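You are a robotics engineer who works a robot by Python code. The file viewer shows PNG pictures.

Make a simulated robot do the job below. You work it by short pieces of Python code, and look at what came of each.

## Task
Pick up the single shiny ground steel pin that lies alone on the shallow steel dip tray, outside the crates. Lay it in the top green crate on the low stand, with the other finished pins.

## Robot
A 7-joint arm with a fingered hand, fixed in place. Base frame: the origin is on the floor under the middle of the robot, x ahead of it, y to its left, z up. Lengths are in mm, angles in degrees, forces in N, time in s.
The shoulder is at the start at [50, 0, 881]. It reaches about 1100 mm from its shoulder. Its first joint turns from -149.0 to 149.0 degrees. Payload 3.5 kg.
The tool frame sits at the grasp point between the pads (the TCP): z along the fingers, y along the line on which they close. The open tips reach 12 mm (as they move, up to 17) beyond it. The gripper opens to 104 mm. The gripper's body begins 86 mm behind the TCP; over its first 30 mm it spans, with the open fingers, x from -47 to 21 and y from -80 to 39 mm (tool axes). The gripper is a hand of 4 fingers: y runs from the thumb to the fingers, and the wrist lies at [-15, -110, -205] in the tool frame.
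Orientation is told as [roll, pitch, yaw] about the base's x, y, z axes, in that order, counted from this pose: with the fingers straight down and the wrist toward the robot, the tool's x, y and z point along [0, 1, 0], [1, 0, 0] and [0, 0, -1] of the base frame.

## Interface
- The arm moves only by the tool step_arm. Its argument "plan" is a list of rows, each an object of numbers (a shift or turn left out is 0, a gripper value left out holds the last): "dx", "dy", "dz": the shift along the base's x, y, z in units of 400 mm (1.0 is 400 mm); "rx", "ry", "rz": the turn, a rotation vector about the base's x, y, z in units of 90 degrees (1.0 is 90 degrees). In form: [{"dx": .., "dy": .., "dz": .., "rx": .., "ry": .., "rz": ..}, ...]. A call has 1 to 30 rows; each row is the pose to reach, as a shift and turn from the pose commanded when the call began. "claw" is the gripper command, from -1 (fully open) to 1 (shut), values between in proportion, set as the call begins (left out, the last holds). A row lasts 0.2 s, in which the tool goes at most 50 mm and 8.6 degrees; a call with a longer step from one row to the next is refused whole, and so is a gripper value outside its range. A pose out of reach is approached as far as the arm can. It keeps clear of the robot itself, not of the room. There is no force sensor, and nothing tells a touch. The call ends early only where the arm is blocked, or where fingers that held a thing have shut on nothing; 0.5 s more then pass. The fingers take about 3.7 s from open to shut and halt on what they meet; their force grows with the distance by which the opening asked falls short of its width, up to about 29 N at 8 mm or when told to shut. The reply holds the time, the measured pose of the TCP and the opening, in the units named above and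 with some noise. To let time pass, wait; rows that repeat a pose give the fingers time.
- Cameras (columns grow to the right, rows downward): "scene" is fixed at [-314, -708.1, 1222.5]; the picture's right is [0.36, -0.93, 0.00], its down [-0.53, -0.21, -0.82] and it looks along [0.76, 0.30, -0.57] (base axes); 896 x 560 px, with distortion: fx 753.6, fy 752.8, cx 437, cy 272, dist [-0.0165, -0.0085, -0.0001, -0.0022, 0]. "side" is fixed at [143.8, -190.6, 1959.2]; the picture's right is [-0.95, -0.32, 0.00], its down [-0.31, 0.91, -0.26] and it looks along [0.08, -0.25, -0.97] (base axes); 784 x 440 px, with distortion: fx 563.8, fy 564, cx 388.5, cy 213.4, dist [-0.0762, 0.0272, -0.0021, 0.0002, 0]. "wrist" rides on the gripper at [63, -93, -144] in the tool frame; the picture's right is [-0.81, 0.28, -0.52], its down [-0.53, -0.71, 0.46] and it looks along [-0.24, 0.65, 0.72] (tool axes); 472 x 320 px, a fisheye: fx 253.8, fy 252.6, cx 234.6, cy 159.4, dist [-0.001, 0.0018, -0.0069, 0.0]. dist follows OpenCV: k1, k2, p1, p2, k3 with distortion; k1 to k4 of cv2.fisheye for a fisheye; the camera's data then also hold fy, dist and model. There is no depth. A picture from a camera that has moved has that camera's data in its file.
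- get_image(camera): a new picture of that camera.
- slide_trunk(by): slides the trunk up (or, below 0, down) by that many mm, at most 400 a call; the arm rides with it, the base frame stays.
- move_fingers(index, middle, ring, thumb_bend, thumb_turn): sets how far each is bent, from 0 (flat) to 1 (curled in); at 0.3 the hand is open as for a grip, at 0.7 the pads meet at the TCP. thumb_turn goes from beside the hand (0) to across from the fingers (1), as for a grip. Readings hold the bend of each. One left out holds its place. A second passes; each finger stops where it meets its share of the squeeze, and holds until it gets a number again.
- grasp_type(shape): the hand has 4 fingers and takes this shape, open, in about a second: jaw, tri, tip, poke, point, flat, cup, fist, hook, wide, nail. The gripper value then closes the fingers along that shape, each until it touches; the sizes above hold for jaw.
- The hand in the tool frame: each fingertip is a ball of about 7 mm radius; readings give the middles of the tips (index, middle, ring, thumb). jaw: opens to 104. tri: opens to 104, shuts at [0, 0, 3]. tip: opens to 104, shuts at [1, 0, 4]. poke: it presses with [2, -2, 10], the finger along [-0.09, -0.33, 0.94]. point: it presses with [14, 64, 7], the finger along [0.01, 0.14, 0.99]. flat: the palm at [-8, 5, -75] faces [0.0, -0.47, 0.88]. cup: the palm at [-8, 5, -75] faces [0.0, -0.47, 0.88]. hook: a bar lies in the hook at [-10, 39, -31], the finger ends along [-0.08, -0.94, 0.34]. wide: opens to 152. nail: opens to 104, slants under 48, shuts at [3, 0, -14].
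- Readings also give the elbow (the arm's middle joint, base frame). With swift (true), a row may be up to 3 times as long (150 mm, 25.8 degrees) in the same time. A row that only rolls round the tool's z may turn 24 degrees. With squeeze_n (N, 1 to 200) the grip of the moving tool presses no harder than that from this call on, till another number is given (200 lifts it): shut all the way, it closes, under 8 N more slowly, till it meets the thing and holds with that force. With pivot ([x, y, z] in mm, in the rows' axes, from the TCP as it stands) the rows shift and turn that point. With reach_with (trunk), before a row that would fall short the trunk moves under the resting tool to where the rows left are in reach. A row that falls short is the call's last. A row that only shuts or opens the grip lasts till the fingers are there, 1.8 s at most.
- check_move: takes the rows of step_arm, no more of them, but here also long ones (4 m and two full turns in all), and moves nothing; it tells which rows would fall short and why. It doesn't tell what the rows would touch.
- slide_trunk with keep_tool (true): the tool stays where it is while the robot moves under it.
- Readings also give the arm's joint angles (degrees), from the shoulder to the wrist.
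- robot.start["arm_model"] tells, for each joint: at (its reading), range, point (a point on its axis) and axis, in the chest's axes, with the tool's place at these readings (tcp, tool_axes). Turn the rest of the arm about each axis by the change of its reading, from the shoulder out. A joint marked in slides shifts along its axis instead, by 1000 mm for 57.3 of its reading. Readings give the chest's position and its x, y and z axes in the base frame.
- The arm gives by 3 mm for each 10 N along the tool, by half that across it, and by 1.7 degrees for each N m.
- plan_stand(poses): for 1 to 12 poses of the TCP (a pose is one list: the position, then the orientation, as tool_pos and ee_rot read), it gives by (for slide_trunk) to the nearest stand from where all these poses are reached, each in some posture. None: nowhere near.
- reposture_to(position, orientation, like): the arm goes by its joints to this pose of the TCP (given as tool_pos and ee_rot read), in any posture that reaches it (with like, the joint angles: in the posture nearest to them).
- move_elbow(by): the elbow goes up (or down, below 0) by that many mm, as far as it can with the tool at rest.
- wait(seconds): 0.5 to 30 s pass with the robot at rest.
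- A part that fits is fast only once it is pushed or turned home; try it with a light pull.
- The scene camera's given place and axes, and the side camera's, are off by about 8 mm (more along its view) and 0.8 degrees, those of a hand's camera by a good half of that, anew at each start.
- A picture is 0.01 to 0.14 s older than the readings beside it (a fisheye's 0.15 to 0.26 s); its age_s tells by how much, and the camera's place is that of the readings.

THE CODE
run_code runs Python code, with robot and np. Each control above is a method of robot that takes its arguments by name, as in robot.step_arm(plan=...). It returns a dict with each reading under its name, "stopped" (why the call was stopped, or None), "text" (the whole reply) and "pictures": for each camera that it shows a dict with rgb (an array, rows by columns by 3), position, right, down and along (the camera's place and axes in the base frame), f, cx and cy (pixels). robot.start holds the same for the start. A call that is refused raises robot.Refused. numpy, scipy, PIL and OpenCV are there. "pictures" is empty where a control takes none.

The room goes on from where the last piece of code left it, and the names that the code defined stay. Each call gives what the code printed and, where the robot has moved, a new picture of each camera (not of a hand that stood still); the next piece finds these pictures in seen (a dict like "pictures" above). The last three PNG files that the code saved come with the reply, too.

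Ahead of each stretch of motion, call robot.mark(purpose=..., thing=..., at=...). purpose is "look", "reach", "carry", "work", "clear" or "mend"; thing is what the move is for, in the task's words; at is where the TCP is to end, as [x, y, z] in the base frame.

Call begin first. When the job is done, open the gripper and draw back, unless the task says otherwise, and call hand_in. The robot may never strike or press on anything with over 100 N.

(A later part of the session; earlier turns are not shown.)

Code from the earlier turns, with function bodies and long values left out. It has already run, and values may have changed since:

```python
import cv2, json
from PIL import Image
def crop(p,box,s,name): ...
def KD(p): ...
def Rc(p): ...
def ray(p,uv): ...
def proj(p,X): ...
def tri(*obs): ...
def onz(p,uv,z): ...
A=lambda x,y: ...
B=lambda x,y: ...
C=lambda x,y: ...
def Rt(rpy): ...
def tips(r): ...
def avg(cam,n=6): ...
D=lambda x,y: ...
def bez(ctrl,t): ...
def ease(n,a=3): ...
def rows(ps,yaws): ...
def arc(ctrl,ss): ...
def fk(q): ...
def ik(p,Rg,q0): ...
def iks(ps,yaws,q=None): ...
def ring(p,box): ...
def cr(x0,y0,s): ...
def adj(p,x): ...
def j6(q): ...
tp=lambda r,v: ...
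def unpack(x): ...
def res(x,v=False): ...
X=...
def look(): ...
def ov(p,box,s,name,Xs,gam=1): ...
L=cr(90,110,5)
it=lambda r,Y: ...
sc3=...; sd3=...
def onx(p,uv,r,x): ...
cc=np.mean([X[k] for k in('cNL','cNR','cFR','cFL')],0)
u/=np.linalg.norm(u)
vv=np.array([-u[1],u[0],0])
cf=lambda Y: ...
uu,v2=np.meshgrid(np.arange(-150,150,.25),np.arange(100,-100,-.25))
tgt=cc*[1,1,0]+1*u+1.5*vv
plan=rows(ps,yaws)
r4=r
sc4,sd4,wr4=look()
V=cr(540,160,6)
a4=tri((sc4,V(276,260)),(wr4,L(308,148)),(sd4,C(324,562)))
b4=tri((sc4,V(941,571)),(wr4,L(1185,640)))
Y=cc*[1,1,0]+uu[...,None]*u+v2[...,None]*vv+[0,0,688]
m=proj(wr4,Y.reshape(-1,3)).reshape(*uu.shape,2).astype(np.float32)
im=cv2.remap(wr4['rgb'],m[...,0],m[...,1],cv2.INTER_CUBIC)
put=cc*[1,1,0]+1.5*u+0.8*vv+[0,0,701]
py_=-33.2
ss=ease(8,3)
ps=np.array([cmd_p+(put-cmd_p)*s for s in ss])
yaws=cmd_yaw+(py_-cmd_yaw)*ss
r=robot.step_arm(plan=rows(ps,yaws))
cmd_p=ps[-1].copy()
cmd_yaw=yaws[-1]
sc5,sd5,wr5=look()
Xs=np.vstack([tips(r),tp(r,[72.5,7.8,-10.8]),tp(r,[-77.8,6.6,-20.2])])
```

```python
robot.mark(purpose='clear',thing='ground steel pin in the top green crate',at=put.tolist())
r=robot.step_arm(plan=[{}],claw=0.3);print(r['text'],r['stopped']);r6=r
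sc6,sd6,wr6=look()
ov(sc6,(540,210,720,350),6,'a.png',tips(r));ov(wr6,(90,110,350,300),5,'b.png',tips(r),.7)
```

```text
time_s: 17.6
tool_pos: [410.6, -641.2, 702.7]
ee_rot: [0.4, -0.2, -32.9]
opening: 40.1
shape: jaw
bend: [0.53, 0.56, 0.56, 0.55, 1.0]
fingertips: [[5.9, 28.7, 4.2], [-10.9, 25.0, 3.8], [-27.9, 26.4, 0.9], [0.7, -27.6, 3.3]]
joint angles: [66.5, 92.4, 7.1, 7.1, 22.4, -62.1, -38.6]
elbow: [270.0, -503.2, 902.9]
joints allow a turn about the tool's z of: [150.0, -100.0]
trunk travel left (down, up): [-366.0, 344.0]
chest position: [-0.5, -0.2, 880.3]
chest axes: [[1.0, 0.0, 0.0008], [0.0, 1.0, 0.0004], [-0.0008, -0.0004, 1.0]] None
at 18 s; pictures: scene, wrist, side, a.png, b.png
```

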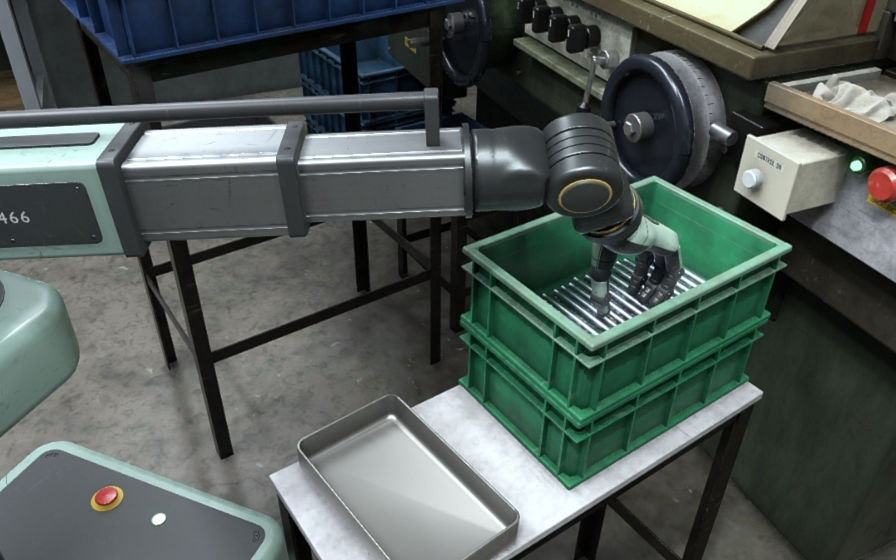

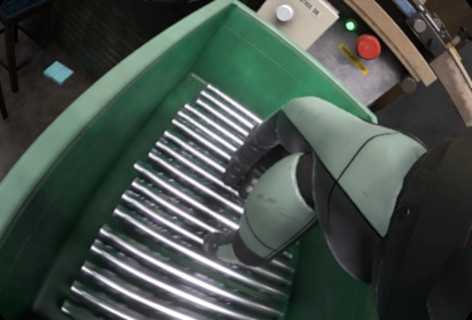

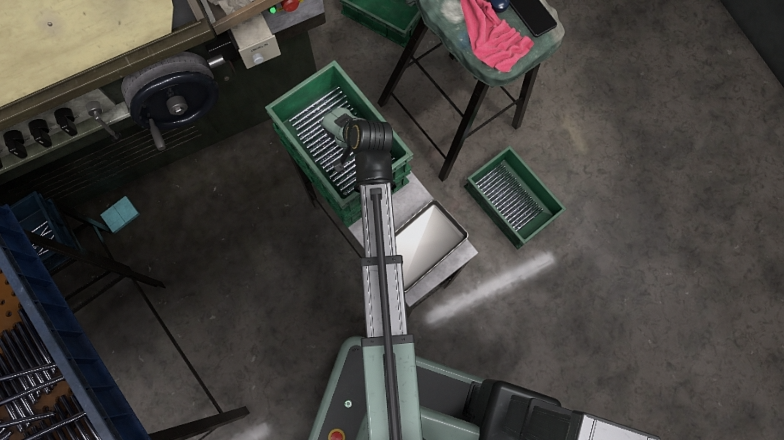

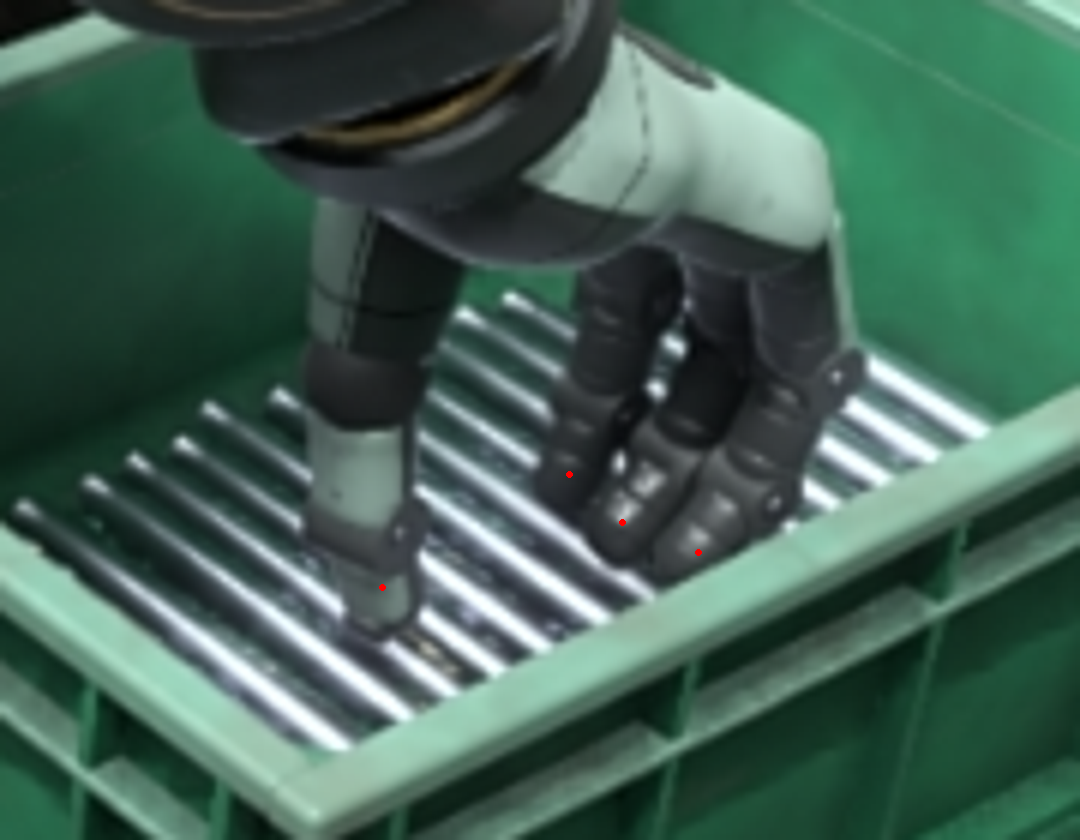

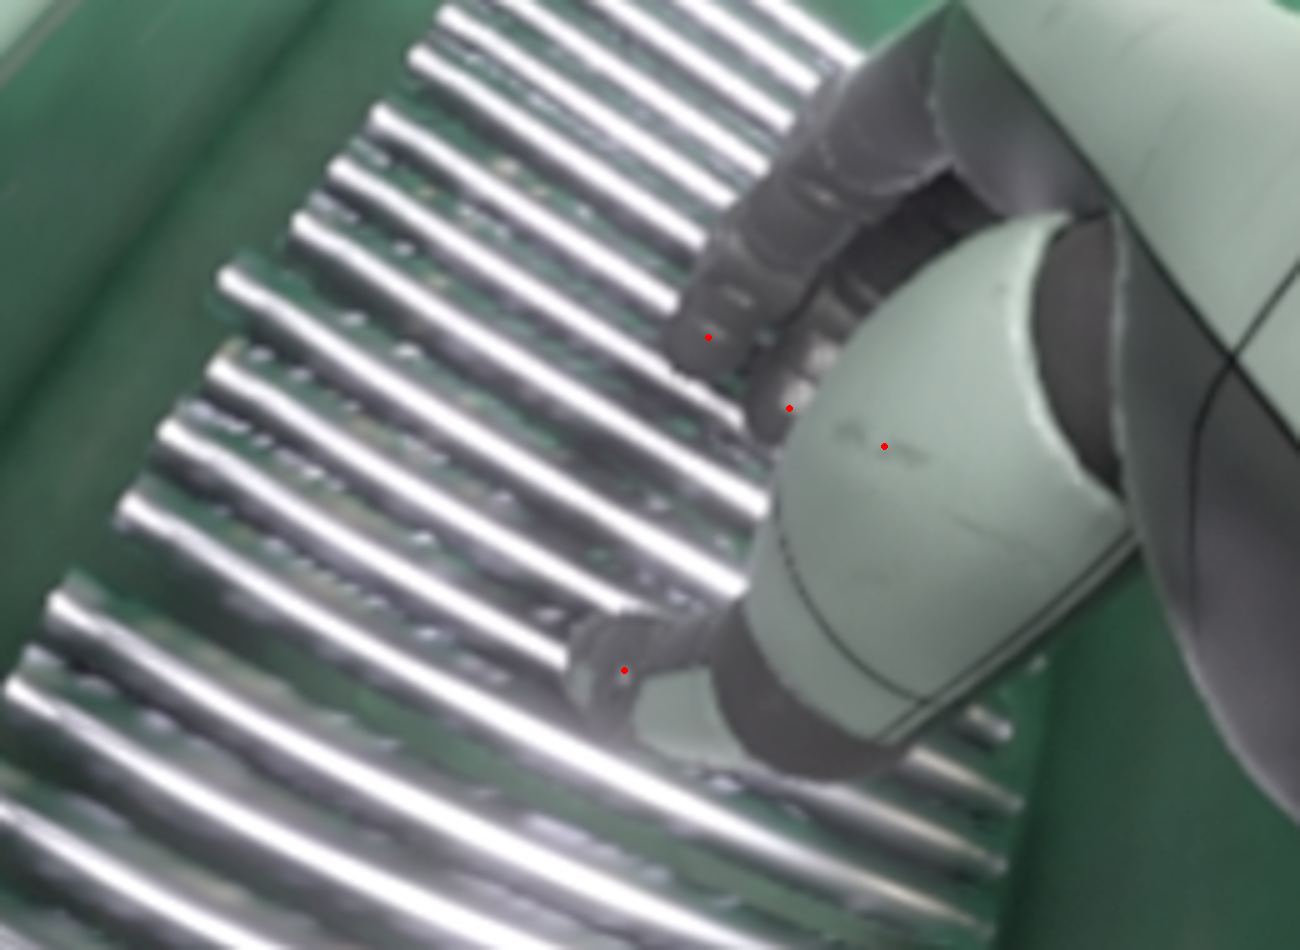

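```python
out=put+[-15,30,185]
ss=ease(9,3);ps=arc([cmd_p,cmd_p+[0,0,130],out],ss);yaws=np.full(len(ss),cmd_yaw)
robot.mark(purpose='clear',thing='ground steel pin in the top green crate',at=out.tolist())
r=robot.step_arm(plan=rows(ps,yaws),claw=-1);print(r['text'],r['stopped']);cmd_p=ps[-1].copy()
sc7,sd7,wr7=look()
Y=cc*[1,1,0]+uu[...,None]*u+v2[...,None]*vv+[0,0,688]
m=proj(wr7,Y.reshape(-1,3)).reshape(*uu.shape,2).astype(np.float32)
Image.fromarray(cv2.remap(wr7['rgb'],m[...,0],m[...,1],cv2.INTER_CUBIC)).save('a.png')
ov(sc7,(260,160,810,560),2,'b.png',np.array([X[k] for k in('cNL','cNR','cFR','cFL','trFL','trFR','trNL')]))
crop(sc7,(520,220,720,350),6,'c.png')
```

```text
time_s: 20.9
tool_pos: [394.1, -610.5, 885.1]
ee_rot: [0.3, 0.1, -33.0]
opening: 103.7
shape: jaw
bend: [0.3, 0.3, 0.3, 0.3, 0.97]
fingertips: [[6.3, 58.6, 2.1], [-10.4, 58.7, 3.6], [-28.1, 58.3, -0.2], [0.5, -60.2, 2.0]]
joint angles: [66.6, 108.9, 7.1, 7.1, 20.1, -77.7, -32.4]
elbow: [257.6, -477.6, 1059.1]
joints allow a turn about the tool's z of: [120.0, -30.0]
trunk travel left (down, up): [-366.0, 344.0]
chest position: [-0.4, -0.3, 880.3]
chest axes: [[1.0, 0.0, 0.0007], [0.0, 1.0, 0.0005], [-0.0007, -0.0005, 1.0]] None
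at 21 s; pictures: scene, wrist, side, a.png, b.png, c.png
```

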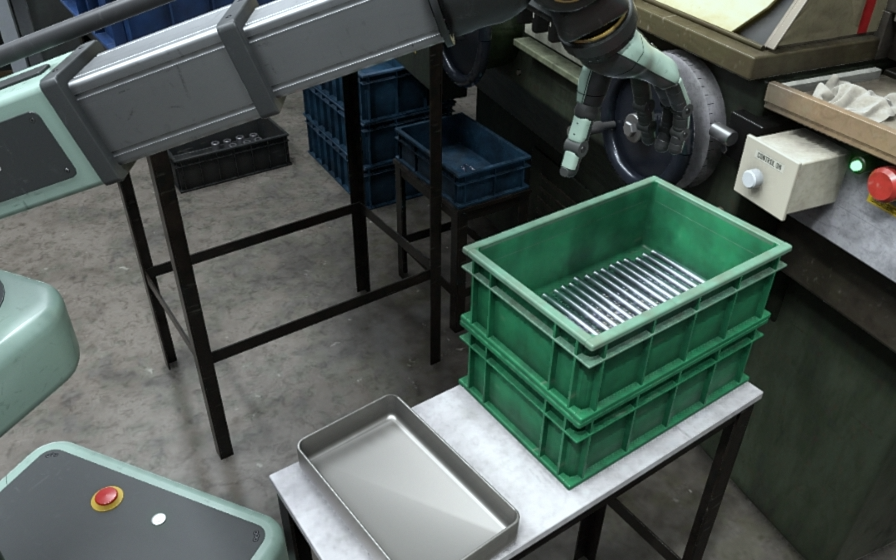

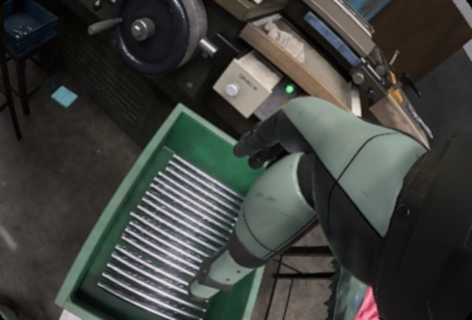

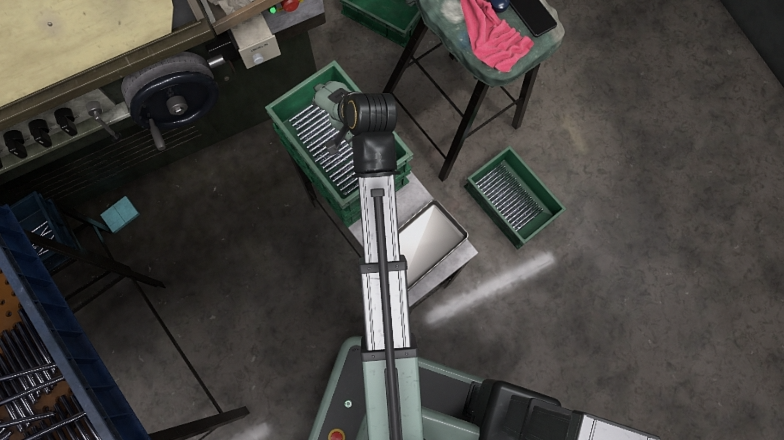

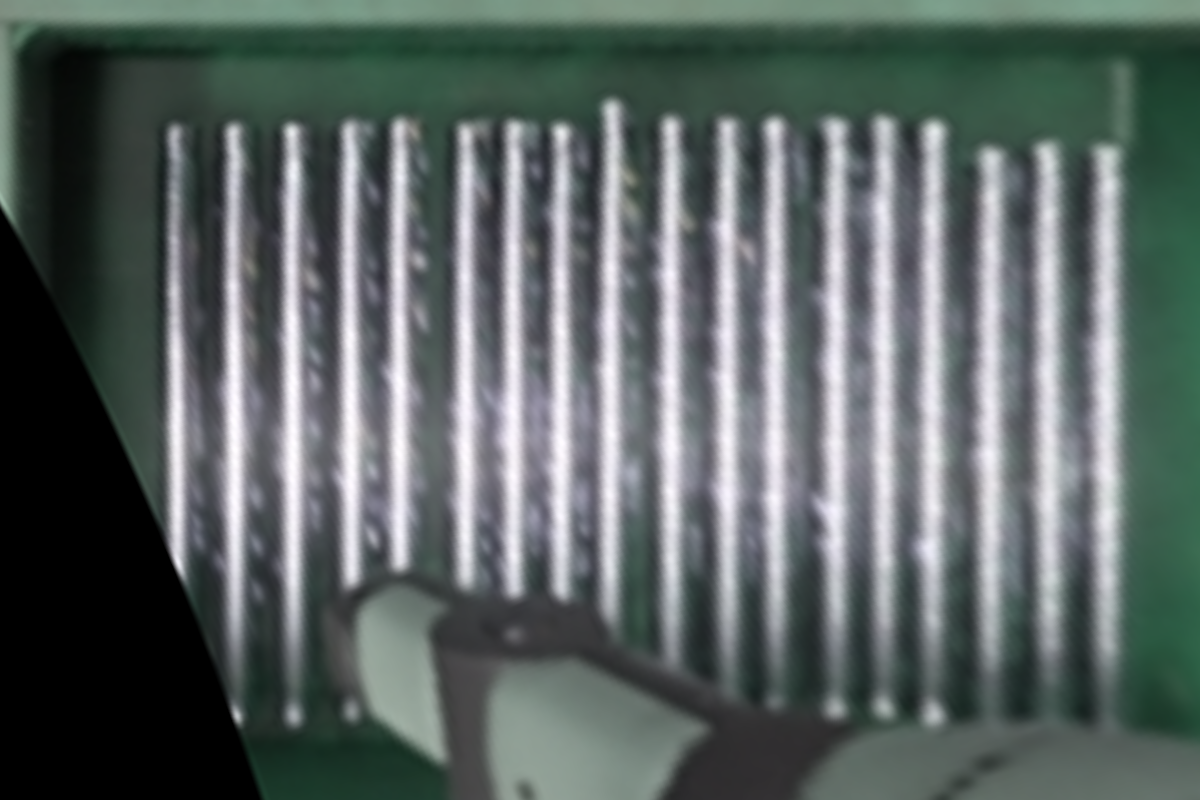

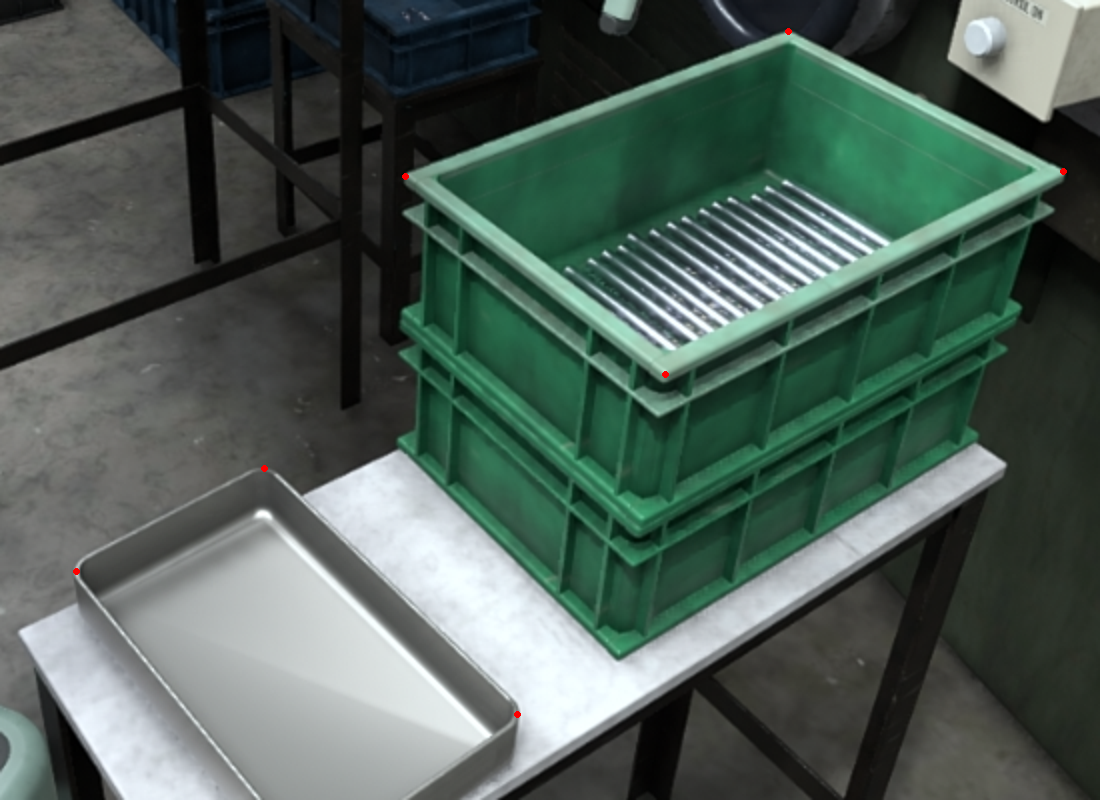

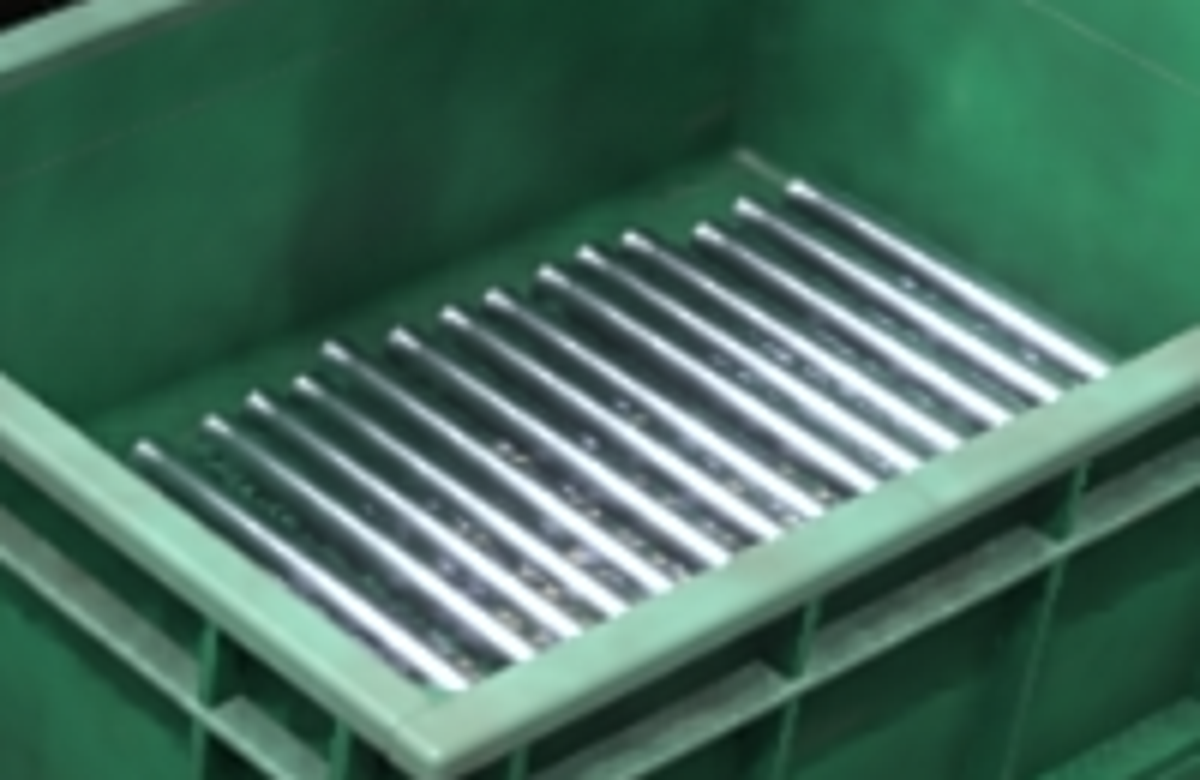

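Request:
hand_in()

```text
Handed in.
```

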